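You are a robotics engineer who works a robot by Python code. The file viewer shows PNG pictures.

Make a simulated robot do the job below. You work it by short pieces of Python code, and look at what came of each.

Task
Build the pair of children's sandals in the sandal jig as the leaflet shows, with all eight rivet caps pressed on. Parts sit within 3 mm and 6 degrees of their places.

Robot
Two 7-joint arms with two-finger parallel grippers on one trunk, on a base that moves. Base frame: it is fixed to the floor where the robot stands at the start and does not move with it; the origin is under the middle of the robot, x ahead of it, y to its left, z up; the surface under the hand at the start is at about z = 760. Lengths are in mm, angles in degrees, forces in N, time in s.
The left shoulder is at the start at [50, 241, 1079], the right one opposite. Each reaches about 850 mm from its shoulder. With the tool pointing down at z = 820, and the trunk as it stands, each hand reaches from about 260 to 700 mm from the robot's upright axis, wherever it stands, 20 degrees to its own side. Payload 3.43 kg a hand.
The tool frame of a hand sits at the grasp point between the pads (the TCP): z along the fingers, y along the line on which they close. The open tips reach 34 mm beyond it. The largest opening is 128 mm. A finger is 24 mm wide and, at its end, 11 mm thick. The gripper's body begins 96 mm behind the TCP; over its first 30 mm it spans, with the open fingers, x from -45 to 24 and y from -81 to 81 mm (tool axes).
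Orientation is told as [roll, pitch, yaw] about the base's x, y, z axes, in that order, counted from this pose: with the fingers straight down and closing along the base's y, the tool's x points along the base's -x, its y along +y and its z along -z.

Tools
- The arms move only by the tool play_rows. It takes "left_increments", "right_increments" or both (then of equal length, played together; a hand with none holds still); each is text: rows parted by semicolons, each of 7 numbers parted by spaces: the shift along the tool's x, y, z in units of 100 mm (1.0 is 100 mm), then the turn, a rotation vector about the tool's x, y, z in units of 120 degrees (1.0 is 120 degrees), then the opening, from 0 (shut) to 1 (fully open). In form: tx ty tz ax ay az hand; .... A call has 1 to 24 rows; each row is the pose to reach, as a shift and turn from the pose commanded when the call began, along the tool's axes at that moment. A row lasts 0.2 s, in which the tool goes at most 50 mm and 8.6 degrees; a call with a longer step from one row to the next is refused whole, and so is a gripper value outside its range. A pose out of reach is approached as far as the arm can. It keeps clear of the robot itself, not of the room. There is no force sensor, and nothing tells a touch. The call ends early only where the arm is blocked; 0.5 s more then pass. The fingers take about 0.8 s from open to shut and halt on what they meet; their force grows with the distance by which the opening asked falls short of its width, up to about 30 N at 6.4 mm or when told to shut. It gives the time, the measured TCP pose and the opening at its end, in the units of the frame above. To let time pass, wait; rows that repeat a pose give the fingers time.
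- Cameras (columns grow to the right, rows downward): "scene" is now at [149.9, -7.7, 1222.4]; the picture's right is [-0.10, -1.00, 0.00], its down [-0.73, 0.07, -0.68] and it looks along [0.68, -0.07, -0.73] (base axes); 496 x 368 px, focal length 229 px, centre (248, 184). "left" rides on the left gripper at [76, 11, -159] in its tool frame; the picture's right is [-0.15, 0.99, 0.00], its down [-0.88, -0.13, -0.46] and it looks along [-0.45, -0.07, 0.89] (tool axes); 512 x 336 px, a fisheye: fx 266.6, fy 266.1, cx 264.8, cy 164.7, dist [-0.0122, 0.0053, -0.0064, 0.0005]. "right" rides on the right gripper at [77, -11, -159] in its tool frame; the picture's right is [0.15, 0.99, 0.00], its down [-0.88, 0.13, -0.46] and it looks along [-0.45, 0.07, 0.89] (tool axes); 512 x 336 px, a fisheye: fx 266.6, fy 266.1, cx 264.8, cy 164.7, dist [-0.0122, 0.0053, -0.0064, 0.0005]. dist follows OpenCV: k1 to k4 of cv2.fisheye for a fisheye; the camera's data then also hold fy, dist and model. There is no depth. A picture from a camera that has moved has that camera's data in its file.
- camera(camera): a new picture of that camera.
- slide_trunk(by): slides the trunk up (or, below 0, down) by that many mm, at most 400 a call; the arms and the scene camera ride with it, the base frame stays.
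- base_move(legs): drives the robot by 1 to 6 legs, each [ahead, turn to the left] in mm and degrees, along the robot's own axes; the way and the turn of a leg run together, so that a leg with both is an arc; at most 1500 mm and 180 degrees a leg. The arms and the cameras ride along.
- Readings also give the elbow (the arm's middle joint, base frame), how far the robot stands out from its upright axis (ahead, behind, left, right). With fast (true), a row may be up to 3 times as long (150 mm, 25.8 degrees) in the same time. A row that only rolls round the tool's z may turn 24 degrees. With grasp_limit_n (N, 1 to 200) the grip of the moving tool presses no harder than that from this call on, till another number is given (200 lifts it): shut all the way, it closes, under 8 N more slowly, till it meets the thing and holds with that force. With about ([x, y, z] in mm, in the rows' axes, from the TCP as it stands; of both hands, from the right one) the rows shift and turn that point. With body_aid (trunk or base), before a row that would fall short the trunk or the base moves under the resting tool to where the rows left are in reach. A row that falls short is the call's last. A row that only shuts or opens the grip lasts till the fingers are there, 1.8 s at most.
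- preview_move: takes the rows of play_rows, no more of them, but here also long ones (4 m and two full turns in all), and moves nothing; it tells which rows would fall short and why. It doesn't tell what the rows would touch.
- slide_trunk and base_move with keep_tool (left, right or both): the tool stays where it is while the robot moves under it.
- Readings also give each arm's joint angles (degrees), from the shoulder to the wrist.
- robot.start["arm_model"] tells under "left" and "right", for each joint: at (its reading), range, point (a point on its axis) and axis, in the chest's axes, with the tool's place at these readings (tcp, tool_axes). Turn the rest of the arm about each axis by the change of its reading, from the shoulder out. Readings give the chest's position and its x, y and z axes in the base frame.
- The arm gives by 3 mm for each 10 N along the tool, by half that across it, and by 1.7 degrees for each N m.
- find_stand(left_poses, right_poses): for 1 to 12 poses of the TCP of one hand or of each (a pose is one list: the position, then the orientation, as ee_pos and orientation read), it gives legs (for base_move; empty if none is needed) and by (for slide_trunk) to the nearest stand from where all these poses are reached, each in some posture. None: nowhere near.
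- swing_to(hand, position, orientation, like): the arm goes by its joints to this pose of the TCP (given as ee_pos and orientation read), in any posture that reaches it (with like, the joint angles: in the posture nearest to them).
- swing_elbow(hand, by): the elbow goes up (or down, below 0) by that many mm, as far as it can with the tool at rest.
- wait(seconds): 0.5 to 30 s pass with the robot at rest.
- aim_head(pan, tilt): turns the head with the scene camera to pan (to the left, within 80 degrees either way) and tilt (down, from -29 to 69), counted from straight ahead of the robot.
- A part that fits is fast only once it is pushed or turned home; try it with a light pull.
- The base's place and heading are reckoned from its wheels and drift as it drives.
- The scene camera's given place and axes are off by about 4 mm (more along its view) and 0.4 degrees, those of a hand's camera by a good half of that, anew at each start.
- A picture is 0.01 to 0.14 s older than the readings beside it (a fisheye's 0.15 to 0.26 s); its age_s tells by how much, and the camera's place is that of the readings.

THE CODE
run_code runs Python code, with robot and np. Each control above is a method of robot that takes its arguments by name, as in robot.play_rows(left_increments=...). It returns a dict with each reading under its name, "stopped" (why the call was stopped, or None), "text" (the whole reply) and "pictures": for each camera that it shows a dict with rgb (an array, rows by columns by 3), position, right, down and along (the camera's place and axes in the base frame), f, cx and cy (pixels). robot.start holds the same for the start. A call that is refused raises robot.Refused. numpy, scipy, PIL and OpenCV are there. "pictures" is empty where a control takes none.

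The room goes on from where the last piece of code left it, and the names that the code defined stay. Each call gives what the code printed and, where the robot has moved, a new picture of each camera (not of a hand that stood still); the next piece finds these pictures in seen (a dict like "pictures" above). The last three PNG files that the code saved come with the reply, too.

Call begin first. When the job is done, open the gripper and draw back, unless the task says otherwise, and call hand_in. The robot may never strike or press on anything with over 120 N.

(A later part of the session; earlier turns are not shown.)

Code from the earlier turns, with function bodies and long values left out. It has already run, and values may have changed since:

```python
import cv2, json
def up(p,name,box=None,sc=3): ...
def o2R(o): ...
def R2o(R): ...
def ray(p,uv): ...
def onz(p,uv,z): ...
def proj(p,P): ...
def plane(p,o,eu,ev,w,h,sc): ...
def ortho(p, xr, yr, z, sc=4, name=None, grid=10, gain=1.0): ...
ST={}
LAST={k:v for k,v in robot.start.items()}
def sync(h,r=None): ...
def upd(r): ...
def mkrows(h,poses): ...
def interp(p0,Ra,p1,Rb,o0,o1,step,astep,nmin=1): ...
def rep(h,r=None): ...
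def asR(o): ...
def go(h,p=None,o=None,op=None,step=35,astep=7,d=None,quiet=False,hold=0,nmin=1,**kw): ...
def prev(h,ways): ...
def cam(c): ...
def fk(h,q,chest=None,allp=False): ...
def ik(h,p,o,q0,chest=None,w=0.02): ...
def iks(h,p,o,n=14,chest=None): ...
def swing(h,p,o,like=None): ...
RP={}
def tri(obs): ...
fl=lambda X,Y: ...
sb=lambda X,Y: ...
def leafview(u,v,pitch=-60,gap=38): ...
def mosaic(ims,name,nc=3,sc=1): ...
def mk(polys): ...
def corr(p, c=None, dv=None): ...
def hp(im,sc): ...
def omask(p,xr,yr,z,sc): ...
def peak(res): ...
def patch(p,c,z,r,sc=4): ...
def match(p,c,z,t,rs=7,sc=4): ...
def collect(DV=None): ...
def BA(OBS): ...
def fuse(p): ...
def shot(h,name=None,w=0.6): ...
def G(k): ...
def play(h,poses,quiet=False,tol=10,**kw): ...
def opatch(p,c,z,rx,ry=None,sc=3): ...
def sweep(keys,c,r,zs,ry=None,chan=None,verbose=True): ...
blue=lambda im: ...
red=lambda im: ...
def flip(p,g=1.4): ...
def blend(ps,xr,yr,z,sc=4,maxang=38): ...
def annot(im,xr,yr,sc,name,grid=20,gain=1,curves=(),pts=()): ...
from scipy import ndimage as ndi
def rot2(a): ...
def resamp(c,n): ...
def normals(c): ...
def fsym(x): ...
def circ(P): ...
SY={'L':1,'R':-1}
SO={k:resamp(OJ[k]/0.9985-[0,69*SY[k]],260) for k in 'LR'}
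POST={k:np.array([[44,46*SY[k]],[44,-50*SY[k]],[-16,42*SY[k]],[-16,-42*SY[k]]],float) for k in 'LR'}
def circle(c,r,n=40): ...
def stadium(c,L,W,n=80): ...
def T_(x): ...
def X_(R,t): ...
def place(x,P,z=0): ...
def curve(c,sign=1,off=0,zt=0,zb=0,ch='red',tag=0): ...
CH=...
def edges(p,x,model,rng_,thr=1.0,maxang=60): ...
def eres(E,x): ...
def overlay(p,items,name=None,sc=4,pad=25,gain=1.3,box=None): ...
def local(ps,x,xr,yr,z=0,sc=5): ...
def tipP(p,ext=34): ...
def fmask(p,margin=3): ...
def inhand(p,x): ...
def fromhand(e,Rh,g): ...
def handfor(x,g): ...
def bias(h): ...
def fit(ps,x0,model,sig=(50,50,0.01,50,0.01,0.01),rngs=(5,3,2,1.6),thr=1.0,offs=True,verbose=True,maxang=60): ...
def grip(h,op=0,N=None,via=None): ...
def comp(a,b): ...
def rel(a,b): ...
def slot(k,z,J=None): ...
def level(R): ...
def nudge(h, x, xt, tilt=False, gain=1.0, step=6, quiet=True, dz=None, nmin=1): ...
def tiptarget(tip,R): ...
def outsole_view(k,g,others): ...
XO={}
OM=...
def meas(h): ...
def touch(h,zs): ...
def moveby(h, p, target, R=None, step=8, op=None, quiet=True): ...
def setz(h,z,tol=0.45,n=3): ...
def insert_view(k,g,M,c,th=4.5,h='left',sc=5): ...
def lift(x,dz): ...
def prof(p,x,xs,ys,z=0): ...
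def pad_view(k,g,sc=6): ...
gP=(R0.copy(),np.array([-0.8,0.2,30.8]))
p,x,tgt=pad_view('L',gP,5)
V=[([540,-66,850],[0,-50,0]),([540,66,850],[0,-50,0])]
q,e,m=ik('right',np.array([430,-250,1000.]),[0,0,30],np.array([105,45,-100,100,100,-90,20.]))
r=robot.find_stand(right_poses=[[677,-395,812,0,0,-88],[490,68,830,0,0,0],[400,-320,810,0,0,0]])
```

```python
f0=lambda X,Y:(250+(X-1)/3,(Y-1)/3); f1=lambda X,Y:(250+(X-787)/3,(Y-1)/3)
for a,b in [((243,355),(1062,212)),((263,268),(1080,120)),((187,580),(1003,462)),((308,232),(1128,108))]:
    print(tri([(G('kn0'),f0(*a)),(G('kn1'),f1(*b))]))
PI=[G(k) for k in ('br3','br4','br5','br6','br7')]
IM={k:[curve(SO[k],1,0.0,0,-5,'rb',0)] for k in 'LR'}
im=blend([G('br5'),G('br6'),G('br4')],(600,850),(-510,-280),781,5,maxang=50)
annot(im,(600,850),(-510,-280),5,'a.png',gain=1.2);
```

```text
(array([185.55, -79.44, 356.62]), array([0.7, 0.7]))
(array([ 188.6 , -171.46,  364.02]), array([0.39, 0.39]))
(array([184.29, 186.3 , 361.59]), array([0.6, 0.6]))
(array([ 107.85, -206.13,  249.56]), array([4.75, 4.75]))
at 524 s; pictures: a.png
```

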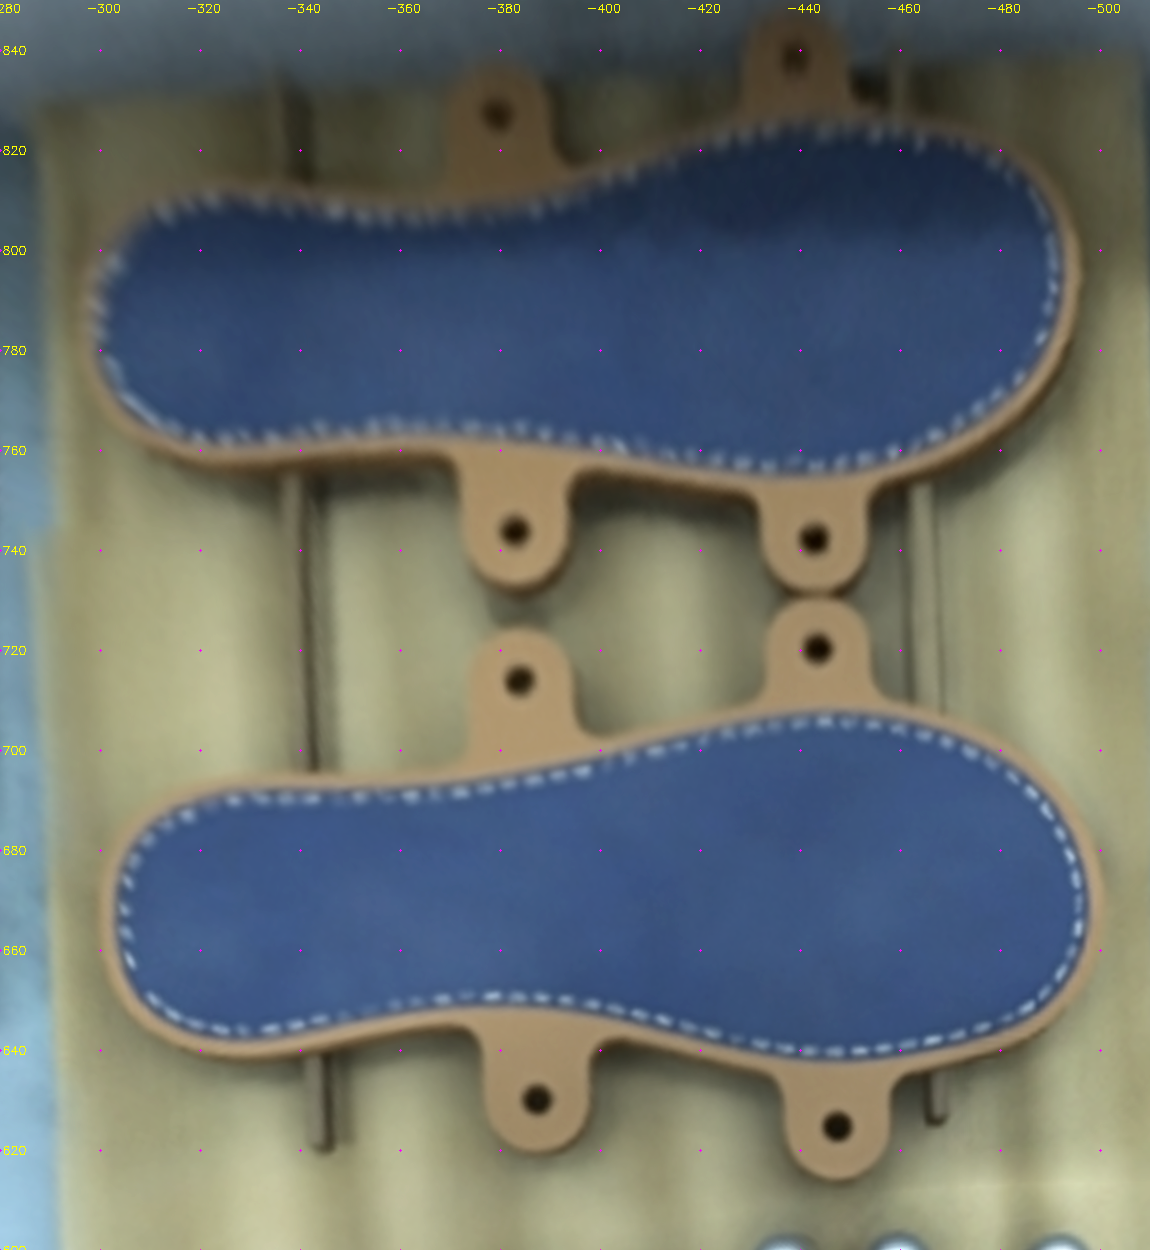

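```python
r=upd(robot.base_move(legs=[[70,0]])); print(r['text'])
upd(robot.wait(seconds=1))
sync('left'); sync('right')
go('right',[500,-150,900],[0,0,0],op=128,quiet=True)
V=[([505,-68,860],[0,0,0]),([505,66,860],[0,0,0]),([490,66,860],[0,0,90]),([490,-40,860],[0,0,90]),([490,-70,860],[0,0,-90]),([490,30,860],[0,0,-90])]
for i,(pp,oo) in enumerate(V):
    go('right',pp,oo,quiet=True); shot('right','os%d'%i)
rep('right')
PS=[G('os%d'%i) for i in range(6)]
XOold={k:XO[k].copy() for k in 'LR'}
for k in 'LR':
    XO[k]=fit(PS,XO[k],OM[k][:1],sig=(20,20,3,5,2,2),rngs=(9,5,3,2,1.6),maxang=45); print(k,XO[k]-XOold[k])
print(rel(XO['R'],XO['L']),rel(XOold['R'],XOold['L']))
overlay(PS[1],[place(XO[k],OM[k][0]['P']) for k in 'LR'],'a.png',sc=3);
```

```text
t: 525.2
left_ee_pos: [488.6, 340.0, 929.0]
left_orientation: [-0.1, -0.2, 0.2]
left_opening: 127.7
left_joint angles: [113.8, 67.3, -104.5, 108.5, 100.9, -94.1, 40.6]
left_elbow: [247.7, 520.1, 1140.6]
right_ee_pos: [489.3, -300.5, 949.7]
right_orientation: [-0.2, -0.1, 45.2]
right_opening: 128.1
right_joint angles: [112.0, 61.9, -98.8, 109.0, 103.1, -96.7, 2.0]
right_elbow: [274.1, -504.2, 1144.7]
trunk travel left (down, up): [-259.0, 142.0]
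robot x, y, heading: [68.6, -6.0, 0.1]
stands out: [487.0, 280.0, 586.0, 571.0]
chest position: [71.0, 0.3, 1088.3]
chest axes: [[1.0, 0.0003, -0.0003], [-0.0003, 1.0, 0.0], [0.0003, 0.0, 1.0]]
head pan, tilt: [-5.5, 47.2]
right pos [490.2  29.4 859. ] ori [-0.1, 0.2, -90.2] open 128.1 err [ 0.2 -0.6 -1. ] J [103.3, 6.7, -104.1, 90.3, 103.6, -77.7, 170.7] elb [424.3, -254.8, 1154.2]
pose [489.53  67.86 790.68   1.43  -0.05  -0.13] offs [0.19] n 1059 med|e| 0.42 in 0.72
L [ 0.6  -0.47  0.88 -0.13 -0.05 -0.13]
pose [491.78 -68.57 790.67   1.61   0.31  -0.1 ] offs [-0.02] n 1073 med|e| 0.36 in 0.80
R [ 0.52  0.08  0.87 -0.07  0.31 -0.1 ]
[  1.58 136.44  -0.72  -0.18  -0.35  -0.04] [  1.67 136.99   0.    -0.12   0.     0.  ]
at 545 s; pictures: scene, right, left, a.png
```

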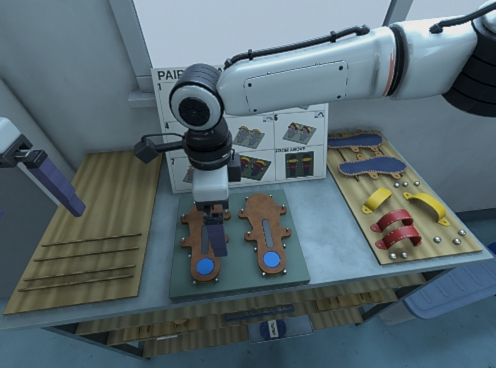

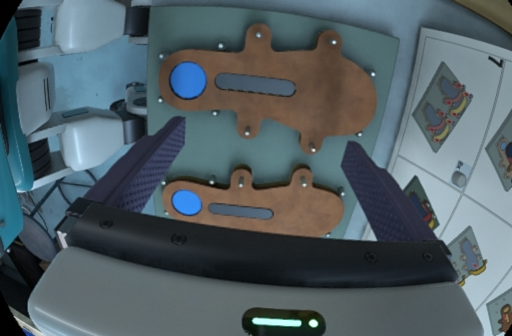

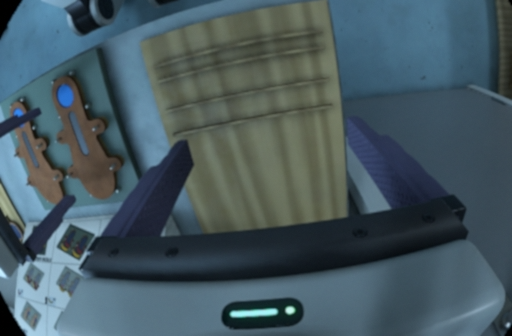

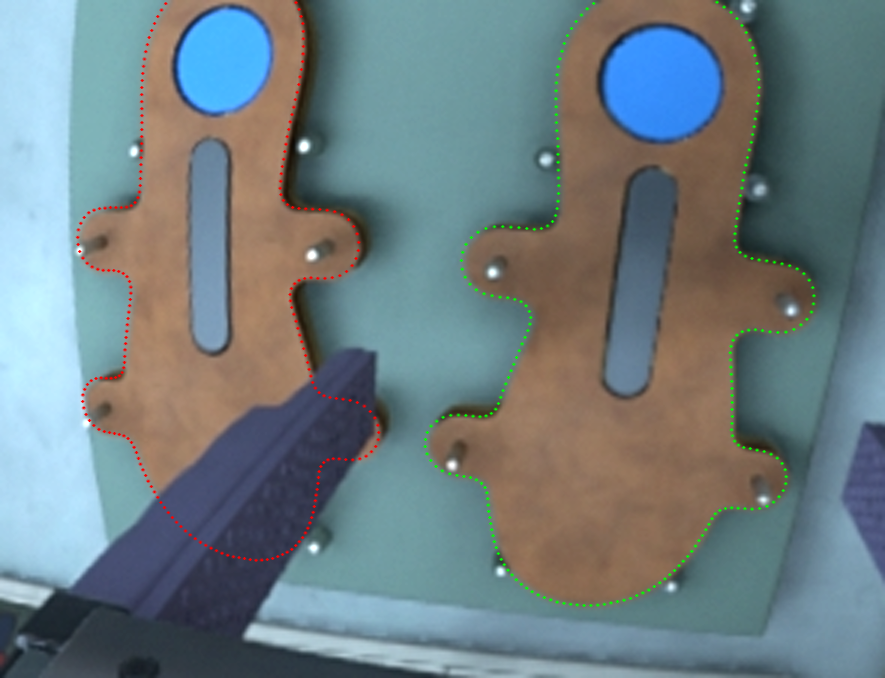

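```python
go('right',[520,-300,900],[0,0,-45],quiet=True)
V=[([672,-415,870],[0,0,-88]),([672,-440,860],[0,0,0]),([672,-390,860],[0,0,92])]
for i,(pp,oo) in enumerate(V):
    go('right',pp,oo); shot('right','in%d'%i)
PI=[G('in%d'%i) for i in range(3)]
def holes(P,r=3.0,th=5,tag=0): return [curve(circle(c,r,16),1,0,0,0,'dark',tag) for c in P]
xIL=np.array([671.5,-401.5,781,-87.6,0,0])
xIL=fit(PI,xIL,holes(POST['L']),sig=(9,9,3,3,.01,.01),rngs=(2.8,2,1.5),thr=3)
for p in PI: fit([p],xIL,holes(POST['L']),sig=(9,9,.01,3,.01,.01),rngs=(2,1.5),thr=3)
ims=[annot(local([p],xIL,(-110,110),(-65,65),sc=4.5),(-110,110),(-65,65),4.5,None,10,1.2,[SO['L']],POST['L']) for p in PI]
mosaic(ims,'a.png')
```

```text
right pos [ 672.1 -415.6  869.6] ori [-0.1, 0.2, -88.1] open 128.1 err [ 0.1 -0.6 -0.4] J [98.2, 38.9, -106.6, 44.5, 102.9, -86.7, 92.4] elb [373.3, -420.6, 1116.7]
right pos [ 671.5 -440.9  859.2] ori [0.3, -0.1, 0.0] open 128.1 err [-0.5 -0.9 -0.8] J [93.7, 39.6, -99.5, 40.2, 97.5, -87.5, 0.2] elb [370.6, -422.2, 1104.1]
right pos [ 672.2 -389.6  857.6] ori [0.1, 0.2, 92.1] open 128.1 err [ 0.2  0.4 -2.4] J [94.5, 39.0, -100.2, 49.3, 97.3, -86.8, -82.4] elb [375.6, -420.6, 1108.2]
pose [ 673.87 -401.27  780.83  -87.48   -0.      0.  ] offs [-0.5] n 172 med|e| 0.34 in 0.88
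pose [ 674.34 -401.43  780.83  -87.41   -0.      0.  ] offs [-0.52] n 64 med|e| 0.16 in 1.00
pose [ 673.66 -400.57  780.83  -87.69   -0.      0.  ] offs [-0.73] n 57 med|e| 0.17 in 1.00
pose [ 673.47 -401.46  780.83  -87.5    -0.      0.  ] offs [-0.39] n 64 med|e| 0.20 in 1.00
at 557 s; pictures: scene, right, a.png
```

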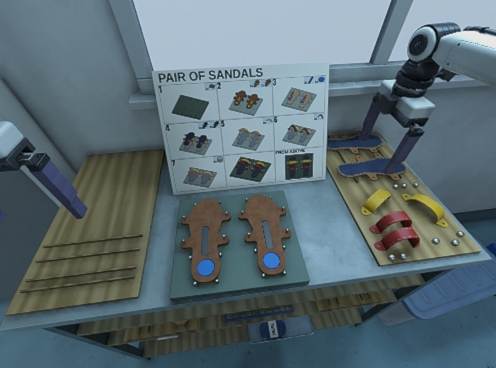

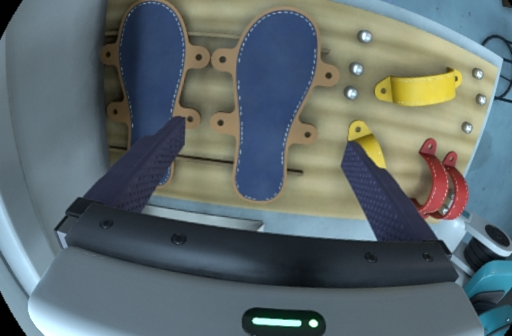

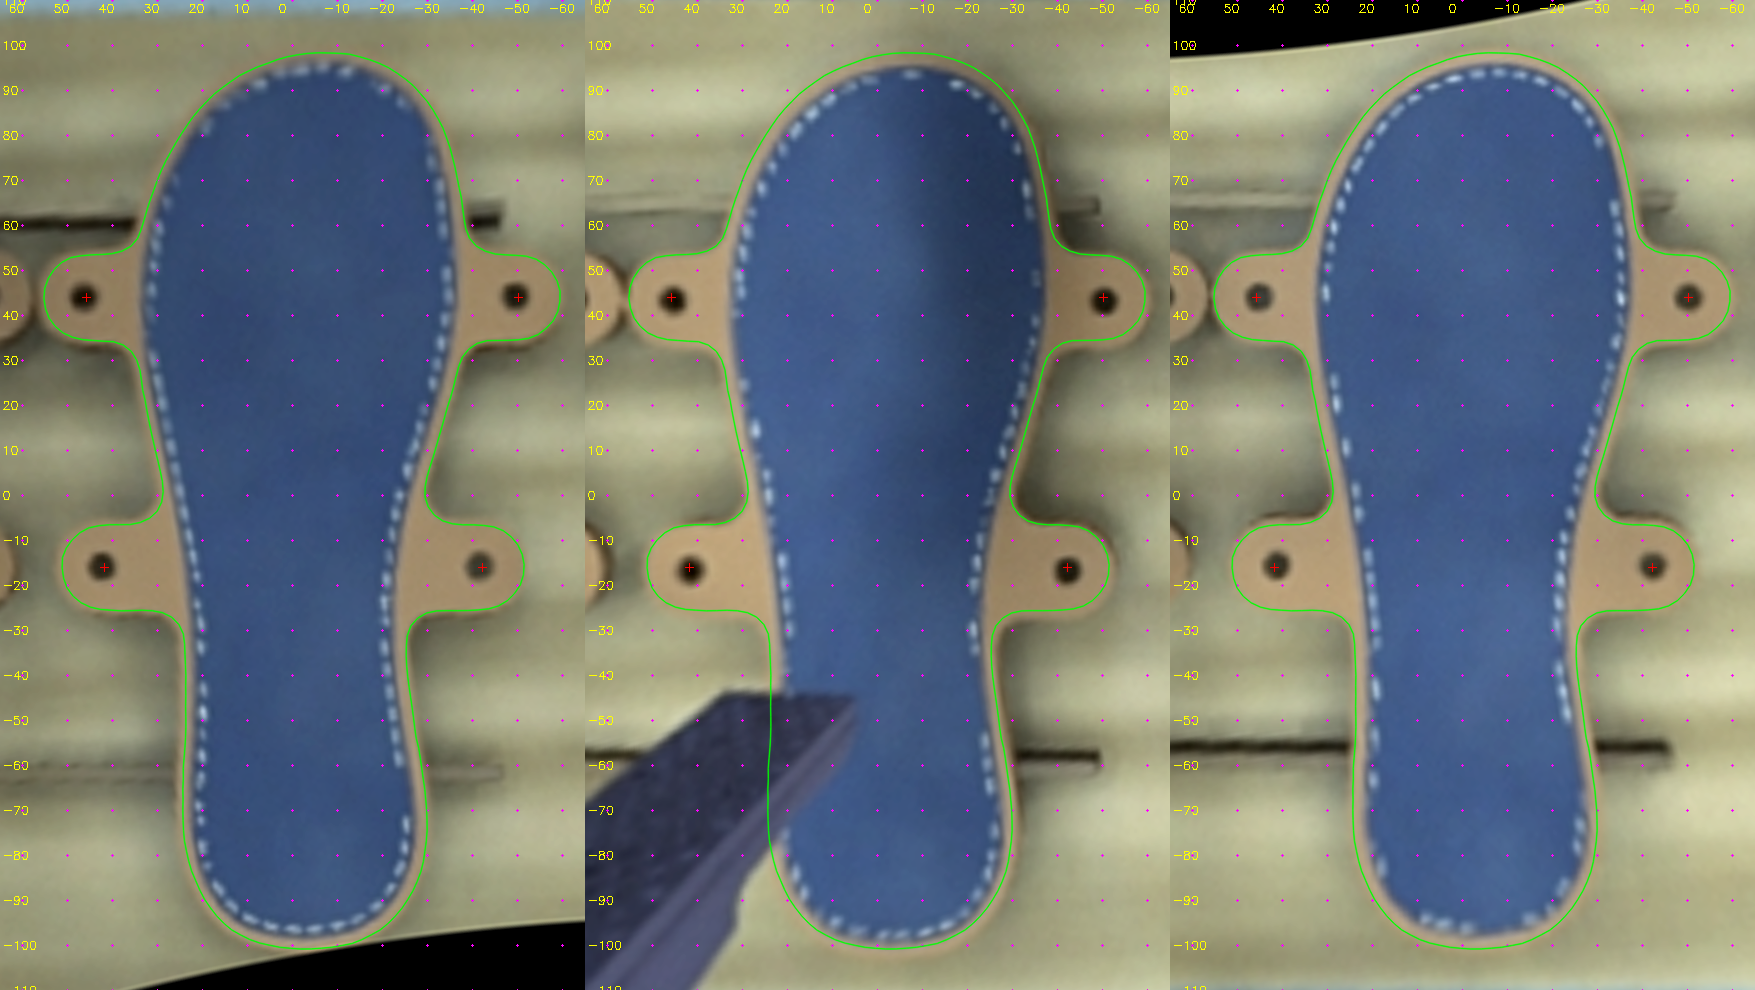

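```python
ims=[]
for p in PI:
    x=fit([p],xIL,holes(POST['L']),sig=(9,9,.01,3,.01,.01),rngs=(2,1.5),thr=3,verbose=False)
    ims.append(CH['blue'](local([p],x,(-110,110),(-65,65),sc=5).astype(np.float32)))
B=np.median(ims,axis=0); B=cv2.GaussianBlur(B.astype(np.float32),(0,0),3)
print(B[550,325],B[330,60],np.percentile(B,[5,30,60,95]))
reg=(B>10).astype(np.uint8); reg[:45]=0; reg[-30:]=0
lab,_=ndi.label(reg); reg=ndi.binary_fill_holes(lab==lab[550,325]).astype(np.uint8)
c=max(cv2.findContours(reg,cv2.RETR_EXTERNAL,cv2.CHAIN_APPROX_NONE)[0],key=len)[:,0].astype(float)
c=resamp(ndi.gaussian_filter1d(np.c_[110-c[:,1]/5,65-c[:,0]/5],14,axis=0,mode='wrap'),160)
BO={'L':c,'R':c*[1,-1]}
INM={k:[curve(BO[k],1,0,0,0,'blue',0)]+holes(POST[k],2.6,tag=1) for k in 'LR'}
for p in PI: x=fit([p],xIL,INM['L'],sig=(9,9,3,3,2,2),rngs=(2,1.5),thr=3)
overlay(PI[0],[place(xIL,BO['L'])],'a.png')
go('right',[560,-300,900],[0,0,20],quiet=True)
tp=place(XO['R'],[[55,2]])[0]
go('right',[tp[0],tp[1],860],[0,0,0],op=0,quiet=True)
go('right',[tp[0],tp[1],829],step=8,quiet=True)
t2=touch('right',[827,826,825,824,823,822,823,824.5,827])
go('right',d=[0,0,60],step=12,quiet=True)
```

```text
67.15279 -37.347153 [-35.73 -20.24 -13.95  66.35]
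pose [ 674.34 -401.26  781.18  -87.42   -0.33    0.25] offs [ 0.26 -0.13] n 217 med|e| 0.14 in 0.97
pose [ 673.3  -400.63  781.55  -87.49   -0.89    0.02] offs [ 0.25 -0.43] n 204 med|e| 0.20 in 1.00
pose [ 673.4  -401.33  780.04  -87.51    0.21   -0.21] offs [0.25 0.02] n 224 med|e| 0.14 in 1.00
[[827.   826.   825.   824.   823.   822.   823.   824.5  827.  ]
 [826.05 825.4  824.4  823.93 823.94 823.94 823.94 824.   826.25]
 [ -0.95  -0.6   -0.6   -0.07   0.94   1.94   0.94  -0.5   -0.75]]
at 572 s; pictures: scene, right, a.png
```

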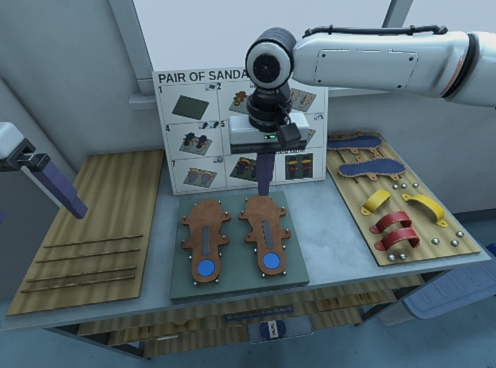

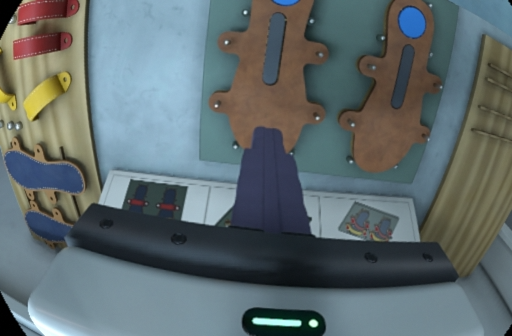

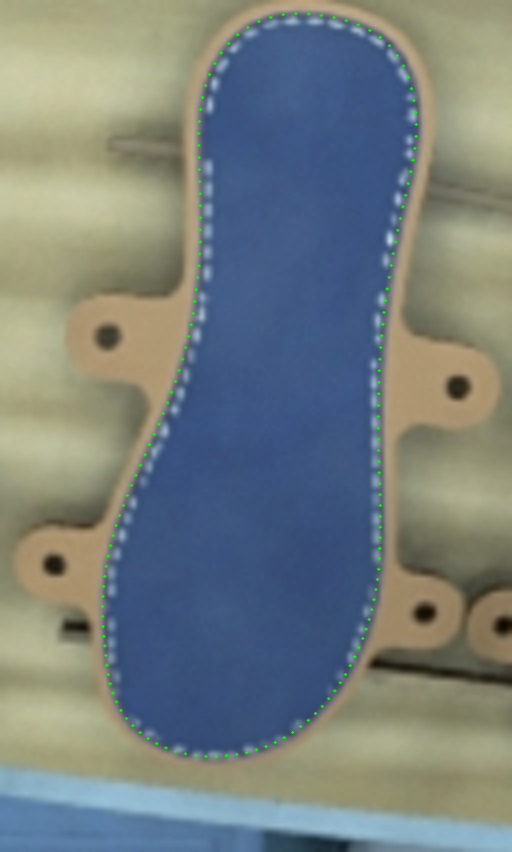

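```python
for k in 'LR': XO[k][2]=790.1; XO[k][4:]=0
xIL[2]=780.8
go('right',[560,-300,890],[0,0,-45],op=84,quiet=True)
def approach_insole(k,x):
    gp=place(x,[[14,-0.9*SY[k]]])[0]
    go('right',[gp[0],gp[1],860],[0,0,x[3]],op=84,quiet=True)
    go('right',[gp[0],gp[1],828],step=12,quiet=True)
    p=shot('right'); x=fit([p],x,INM[k],rngs=(3,2,1.5),thr=3); gp=place(x,[[14,-0.9*SY[k]]])[0]
    moveby('right',p,[gp[0],gp[1],810.6],[0,0,x[3]],step=6)
    p=setz('right',810.6,tol=0.7); x=fit([p],x,INM[k],sig=(9,9,3,3,.01,.01),rngs=(3,2,1.5),thr=3); print(inhand(p,x)[1])
    overlay(p,[place(x,BO[k]),place(x,POST[k]),tipP(p)],'a.png')
    return p,x
p,xIL=approach_insole('L',xIL)
```

```text
pose [ 674.2  -401.95  780.8   -87.48   -0.     -0.  ] offs [0.34 0.14] n 186 med|e| 0.12 in 0.99
z 810.6402602085892
pose [ 674.06 -401.28  780.85  -87.6    -0.      0.  ] offs [0.34 0.14] n 182 med|e| 0.11 in 1.00
[13.99  0.7  29.79]
at 579 s; pictures: scene, right, a.png
```

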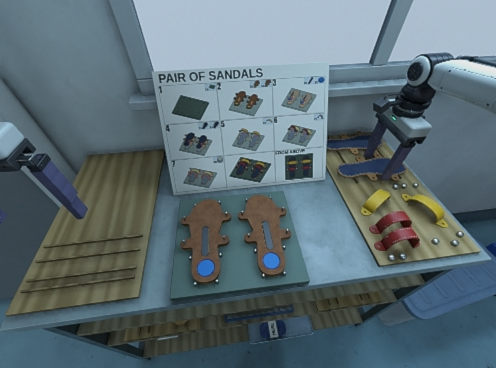

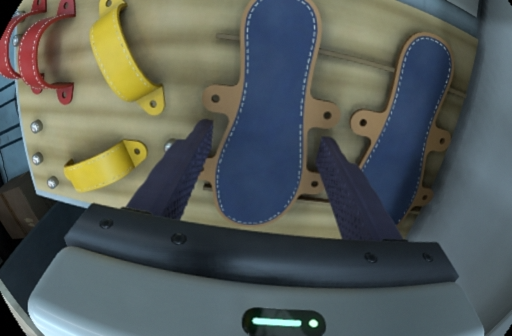

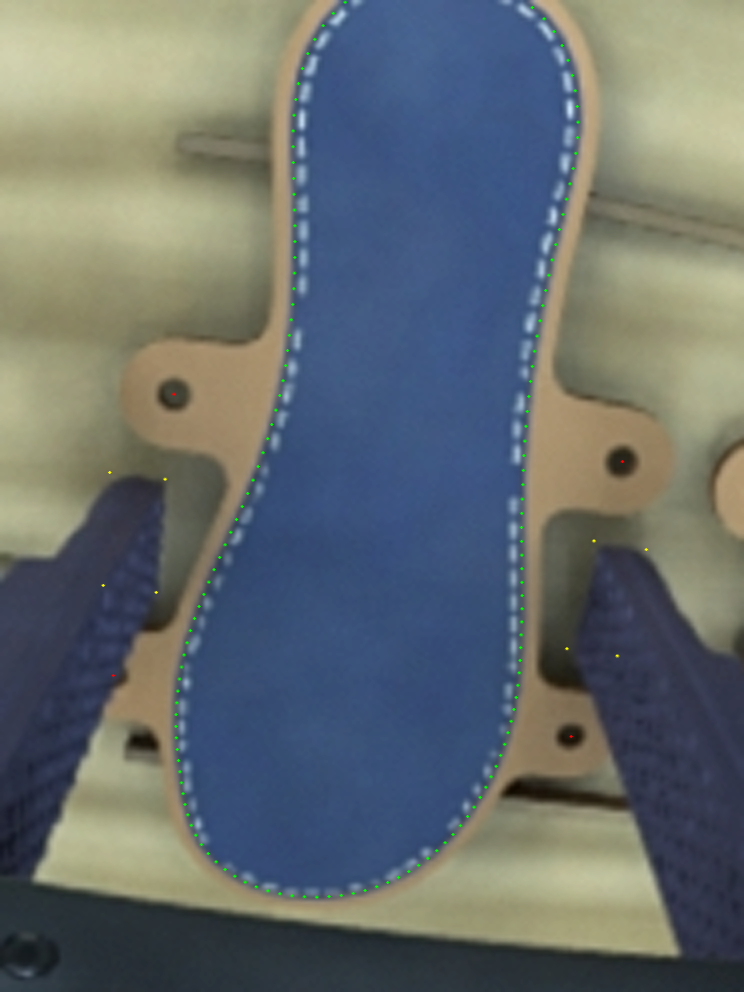

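```python
grip('right',0,20)
p=shot('right'); x=fit([p],xIL,INM['L'],sig=(9,9,1,3,1,1),rngs=(3,2,1.5),thr=3); g0=inhand(p,x); print(g0[1])
go('right',d=[0,0,15],step=5,quiet=True)
go('right',d=[0,0,55],step=15,quiet=True)
p=shot('right'); x=fit([p],fromhand(p['ee'],o2R(p['eo']),g0),INM['L'],sig=(9,9,2,3,3,3),rngs=(4,3,2,1.5),thr=3); gI=inhand(p,x); print(gI[1],LAST['right_opening'])
overlay(p,[place(x,BO['L']),place(x,POST['L']),tipP(p)],'a.png');
```

```text
right opening 71.1
pose [ 674.89 -401.    781.21  -87.21    0.02    0.12] offs [0.28 0.21] n 160 med|e| 0.10 in 1.00
[14.23  1.54 29.43]
pose [ 674.23 -399.8   851.15  -87.12   -0.08    0.38] offs [0.25 0.48] n 150 med|e| 0.11 in 1.00
[14.31  1.27 29.27] 71.1
at 584 s; pictures: scene, right, a.png
```

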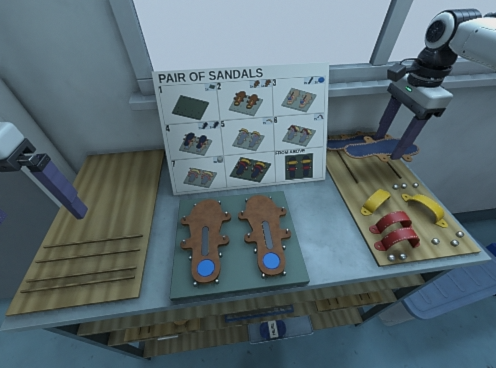

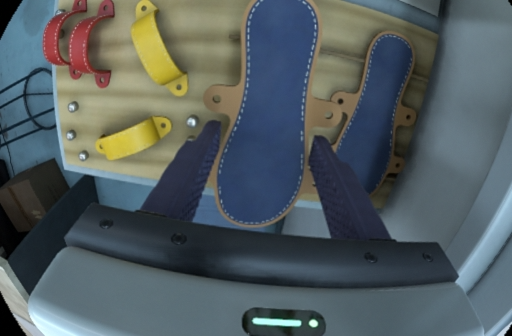

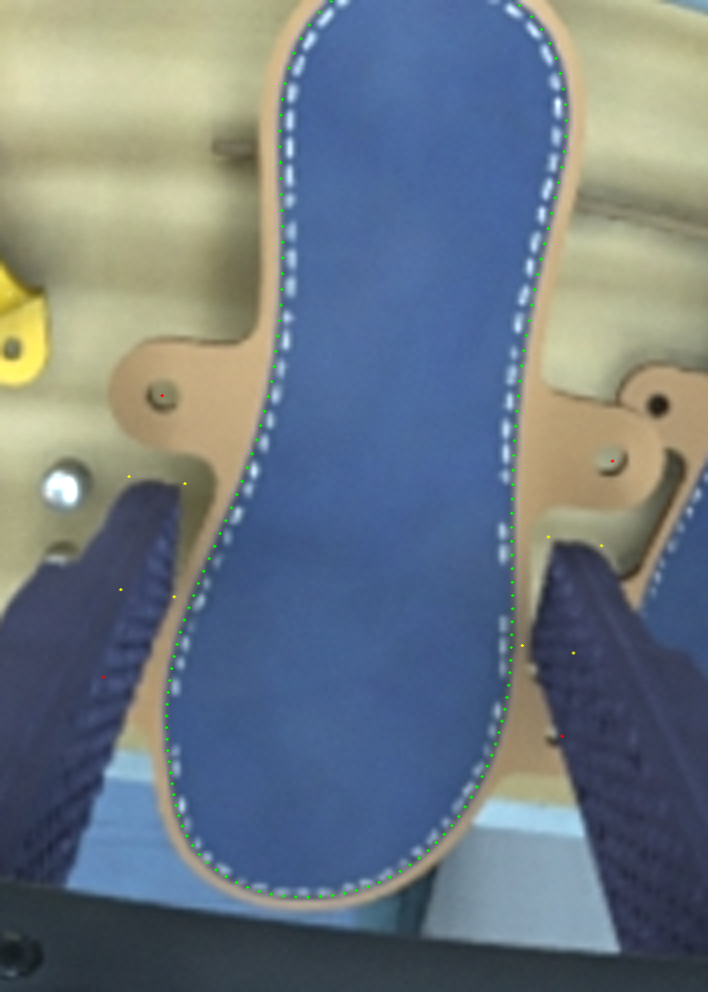

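```python
TH=4.7
def xfm(model,x):
    R,t=T_(x); return [dict(c,P=c['P']@R[:2,:2].T+t[:2],N=c['N']@R[:2,:2].T,zt=c['zt']+t[2],zb=None if c['zb'] is None else c['zb']+t[2]) for c in model]
def insole_view(k,g,refmodel,sc=3.5,ref0=None):
    # refmodel: visible things in the frame of outsole k
    p=shot('right'); x=fit([p],fromhand(p['ee'],o2R(p['eo']),g),INM[k][:1],sig=(3,3,0.5,3,1,1),rngs=(3,2,1.5),thr=3,verbose=False)
    ol=SO[k]+normals(SO[k])*1.0
    q=dict(p,occl=[place(x,ol),place(x,ol,-TH)])
    xo=fit([q],XO[k],refmodel,sig=(10,10,.4,1,.01,.01),rngs=(4,2,1.6),verbose=False)
    d1=rel(xo,x); d2=rel(XO[k],x)
    hp_=lambda xx:(place(rel(xx,x),POST[k])[:,:2]-POST[k])
    print('vs picture',d1,'vs stored',d2[:4],'n',len(fit.e),'inhand',inhand(p,x)[1],'dz',p['ee'][2]-ST['right']['p'][2])
    overlay(p,[place(x,BO[k]),place(xo,POST[k],13),place(x,POST[k]),place(xo,np.concatenate([np.c_[c['P'],np.full(len(c['P']),c['zt'])] for c in refmodel]))],'a.png',sc=sc)
    return p,x,xo
REFL=OM['L'][:1]+xfm(OM['R'],rel(XO['L'],XO['R']))
go('right',[540,-400,885],quiet=True)
tp,tR=handfor(lift(XO['L'],TH+35),gI)
go('right',[tp[0],-200,885],level(tR),quiet=True)
go('right',[tp[0],tp[1],880],quiet=True)
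go('right',tp,step=10,quiet=True)
p,x,xo=insole_view('L',gI,REFL)
nudge('right',x,lift(xo,TH+19),tilt=True)
p,x,xo=insole_view('L',gI,REFL)
```

```text
vs picture [ 0.34 -0.63 40.03 -0.16  0.52  0.2 ] vs stored [ 1.07 -0.46 39.36  0.01] n 256 inhand [14.54  1.42 29.16] dz -0.5490024475080872
vs picture [-0.03  0.6  24.82 -0.02  0.01  0.24] vs stored [ 0.21 -0.79 24.4   0.01] n 241 inhand [13.95  1.32 29.13] dz 0.6785905613417071
at 593 s; pictures: scene, right, a.png
```

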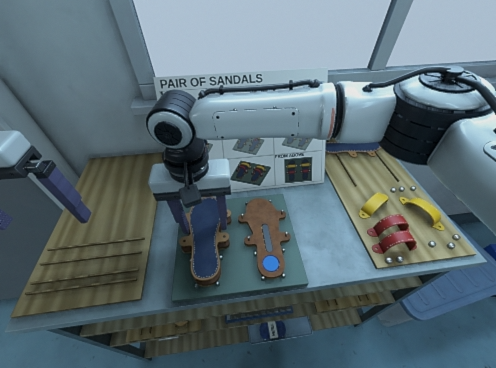

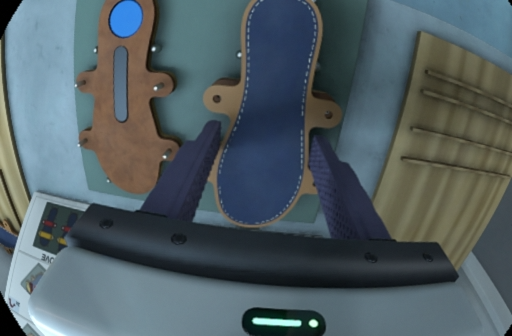

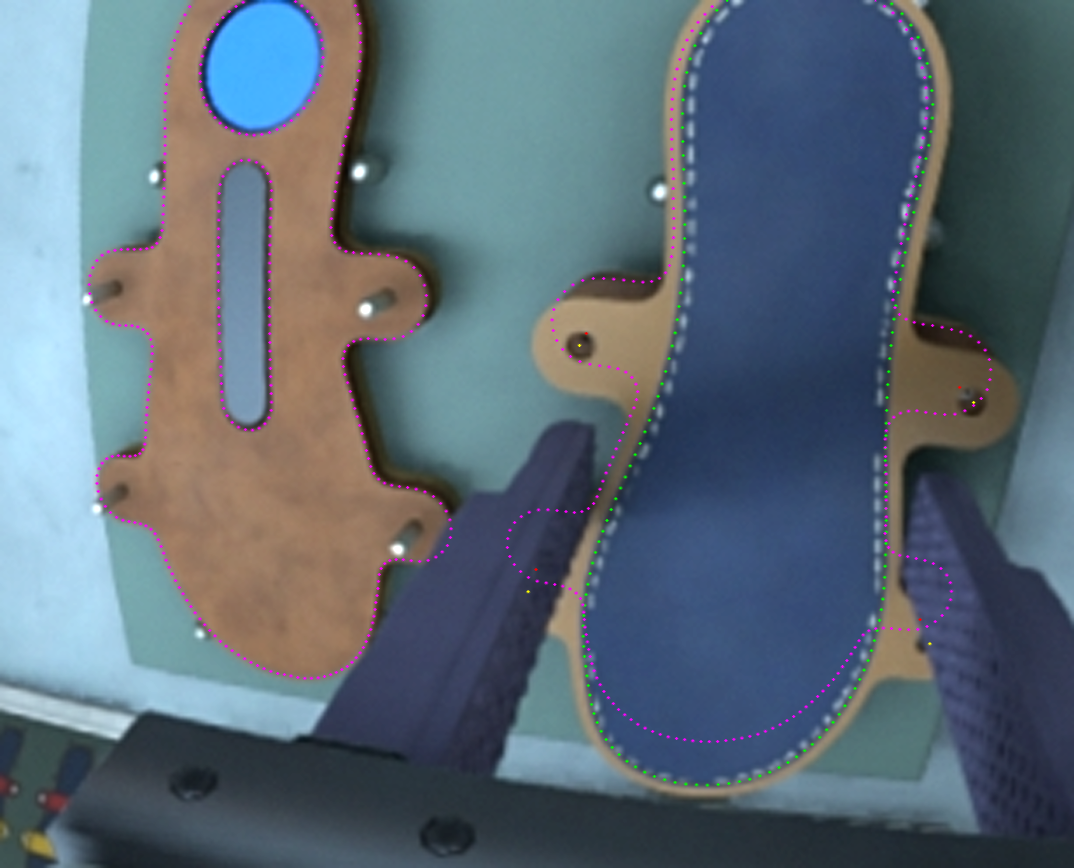

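```python
def holezoom(p,x,xo,k,idx=(2,3),name='b.png',ph=13):
    ims=[]
    for i in idx:
        c=proj(p,place(x,POST[k][[i]]))[0]; b=(int(c[0])-18,int(c[1])-18,int(c[0])+19,int(c[1])+19)
        ims.append(overlay(p,[place(x,circle(POST[k][i],2.8,24)),place(xo,circle(POST[k][i],1.5,12),ph)],sc=16,box=b,gain=1.5))
    mosaic(ims,name,nc=len(idx))
xm=(xo+XO['L'])/2
nudge('right',x,lift(xm,TH+14.5),gain=0.7,step=3)
p,x,xo=insole_view('L',gI,REFL); holezoom(p,x,xo,'L')
```

```text
vs picture [-0.25 -0.06 18.15 -0.12 -0.    0.23] vs stored [-0.55 -0.46 17.3  -0.06] n 246 inhand [14.03  1.19 29.13] dz -1.0116869110119069
at 595 s; pictures: scene, right, a.png, b.png
```

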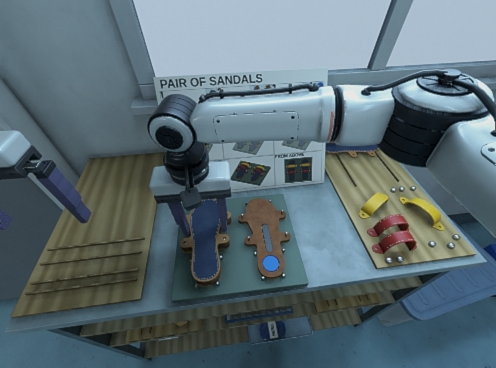

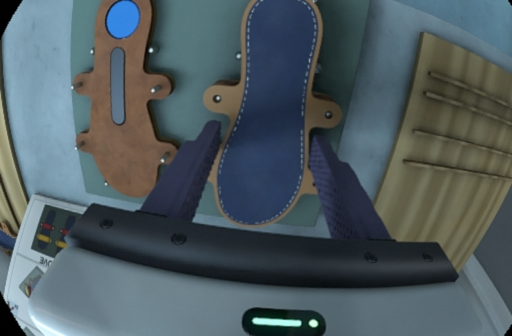

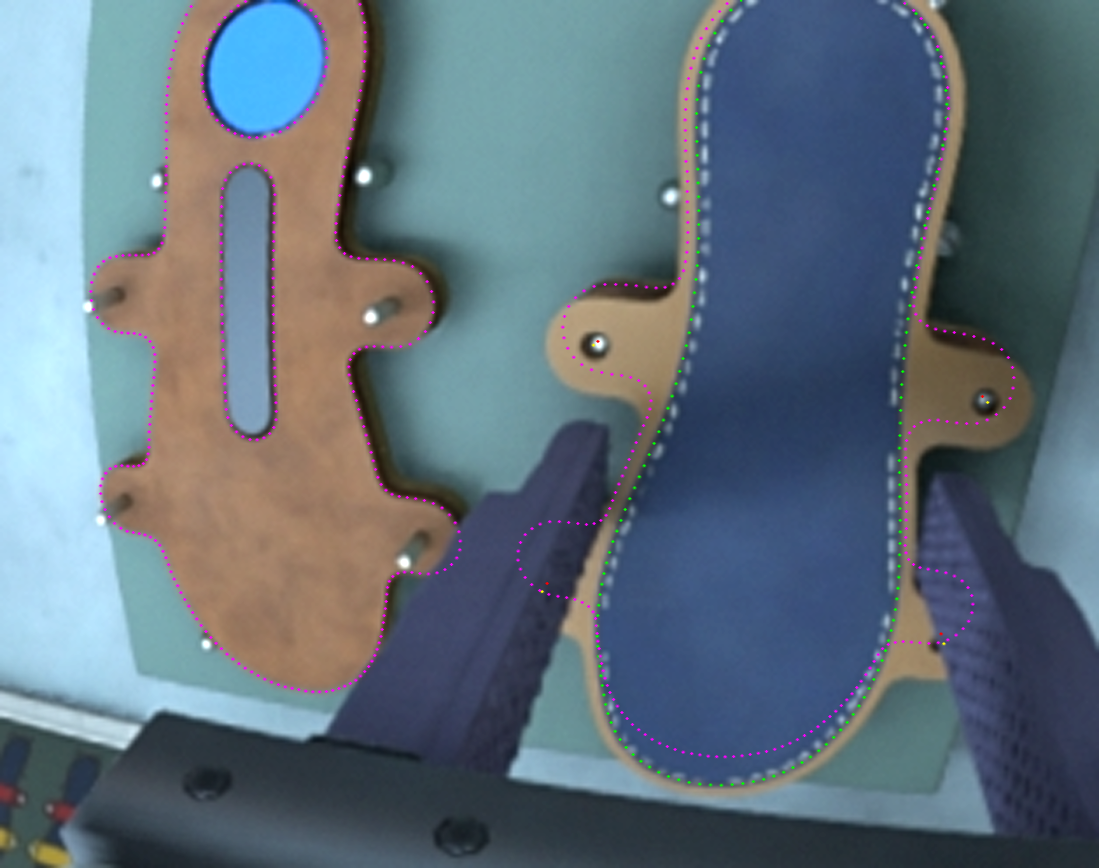

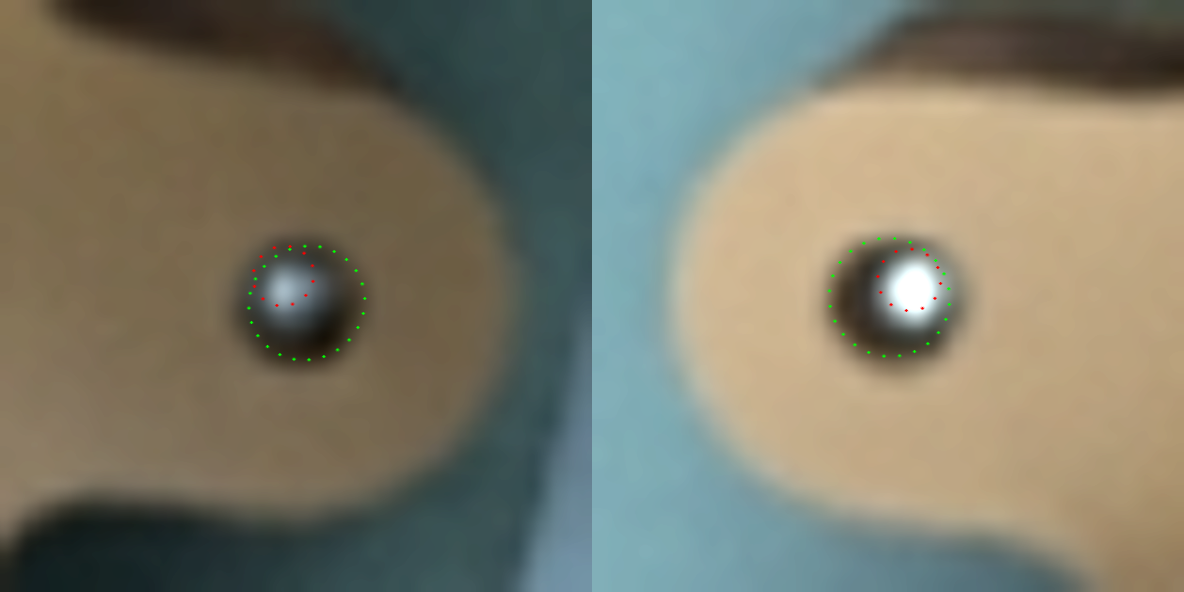

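```python
for dz in (-4,-5):
    go('right',d=[0.2 if dz==-4 else 0,0,dz],step=2,quiet=True)
    p,x,xo=insole_view('L',gI,REFL)
holezoom(p,x,xo,'L',ph=14)
```

```text
vs picture [-0.08  1.05 14.55  0.01 -0.14  0.12] vs stored [ 1.09  0.47 14.25 -0.13] n 240 inhand [13.72  0.7  29.14] dz -0.06168691101186141
vs picture [ 0.04  0.56  9.32  0.01 -0.13  0.02] vs stored [ 1.46 -1.13  8.67 -0.  ] n 239 inhand [13.55  1.36 29.11] dz -0.6616869110117705
at 598 s; pictures: scene, right, a.png, b.png
```

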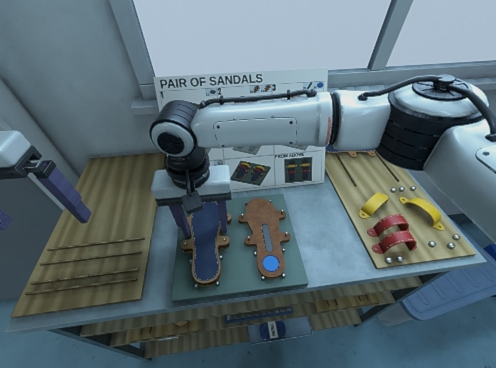

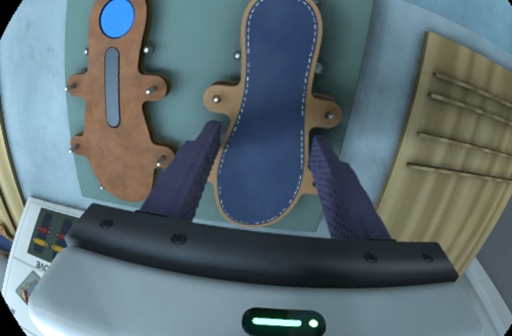

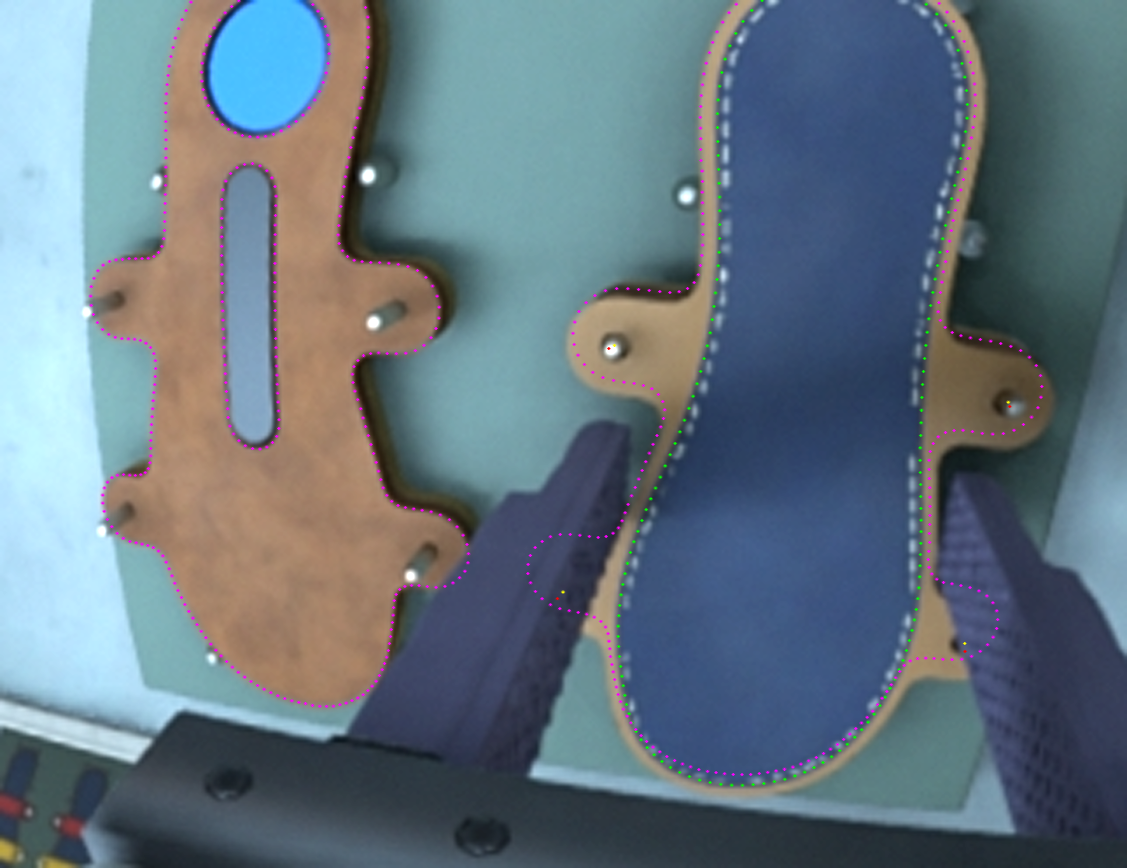

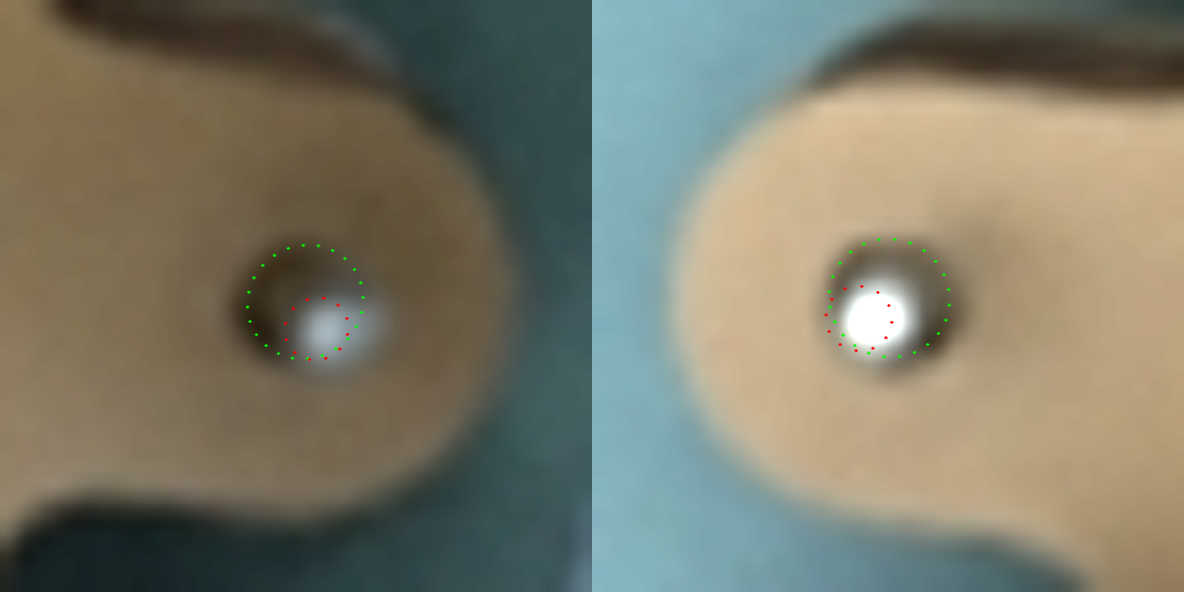

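```python
for dz in (-4,-1.5):
    go('right',d=[0,0,dz],step=2,quiet=True)
    p,x,xo=insole_view('L',gI,REFL)
print(p['ee'])
grip('right',84)
go('right',d=[0,0,45],step=10,quiet=True)
go('right',op=128,quiet=True)
p=shot('right'); XI={}
XI['L']=fit([p],lift(XO['L'],TH),INM['L'][:1],sig=(9,9,3,3,2,2),rngs=(3,2,1.5),thr=3); print(rel(XO['L'],XI['L']))
overlay(p,[place(XI['L'],BO['L']),place(XO['L'],POST['L'],14)],'a.png',pad=45)
# far insole, from a tilted view
go('right',[560,-300,890],[0,0,0],op=50,quiet=True)
go('right',[700,-400,870],[0,-18,2.5],quiet=True)
p=shot('right'); xIR=fit([p],[787.5,-398,780.8,-87.5],INM['R'],rngs=(6,4,2,1.5),thr=3)
overlay(p,[place(xIR,BO['R']),place(xIR,POST['R'])],'b.png',pad=45);
```

```text
vs picture [ 0.21  0.58  5.47 -0.    0.09  0.04] vs stored [ 0.7  -0.19  4.79  0.05] n 238 inhand [13.63  1.33 29.1 ] dz -0.5524325196770405
vs picture [ 0.25  0.49  5.31 -0.04  0.11 -0.01] vs stored [ 0.67 -0.19  4.67  0.04] n 241 inhand [13.7   1.44 29.11] dz 0.8635257270984766
[503.97  66.57 823.86]
right opening 84.3
pose [490.74  68.62 794.96   1.39   0.07   0.46] offs [0.11] n 148 med|e| 0.11 in 0.99
[ 1.23  0.74  4.86 -0.04  0.07  0.46]
pose [ 787.79 -396.55  780.8   -87.66   -0.      0.  ] offs [-0.24 -0.42] n 86 med|e| 0.25 in 0.93
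at 609 s; pictures: scene, right, a.png, b.png
```

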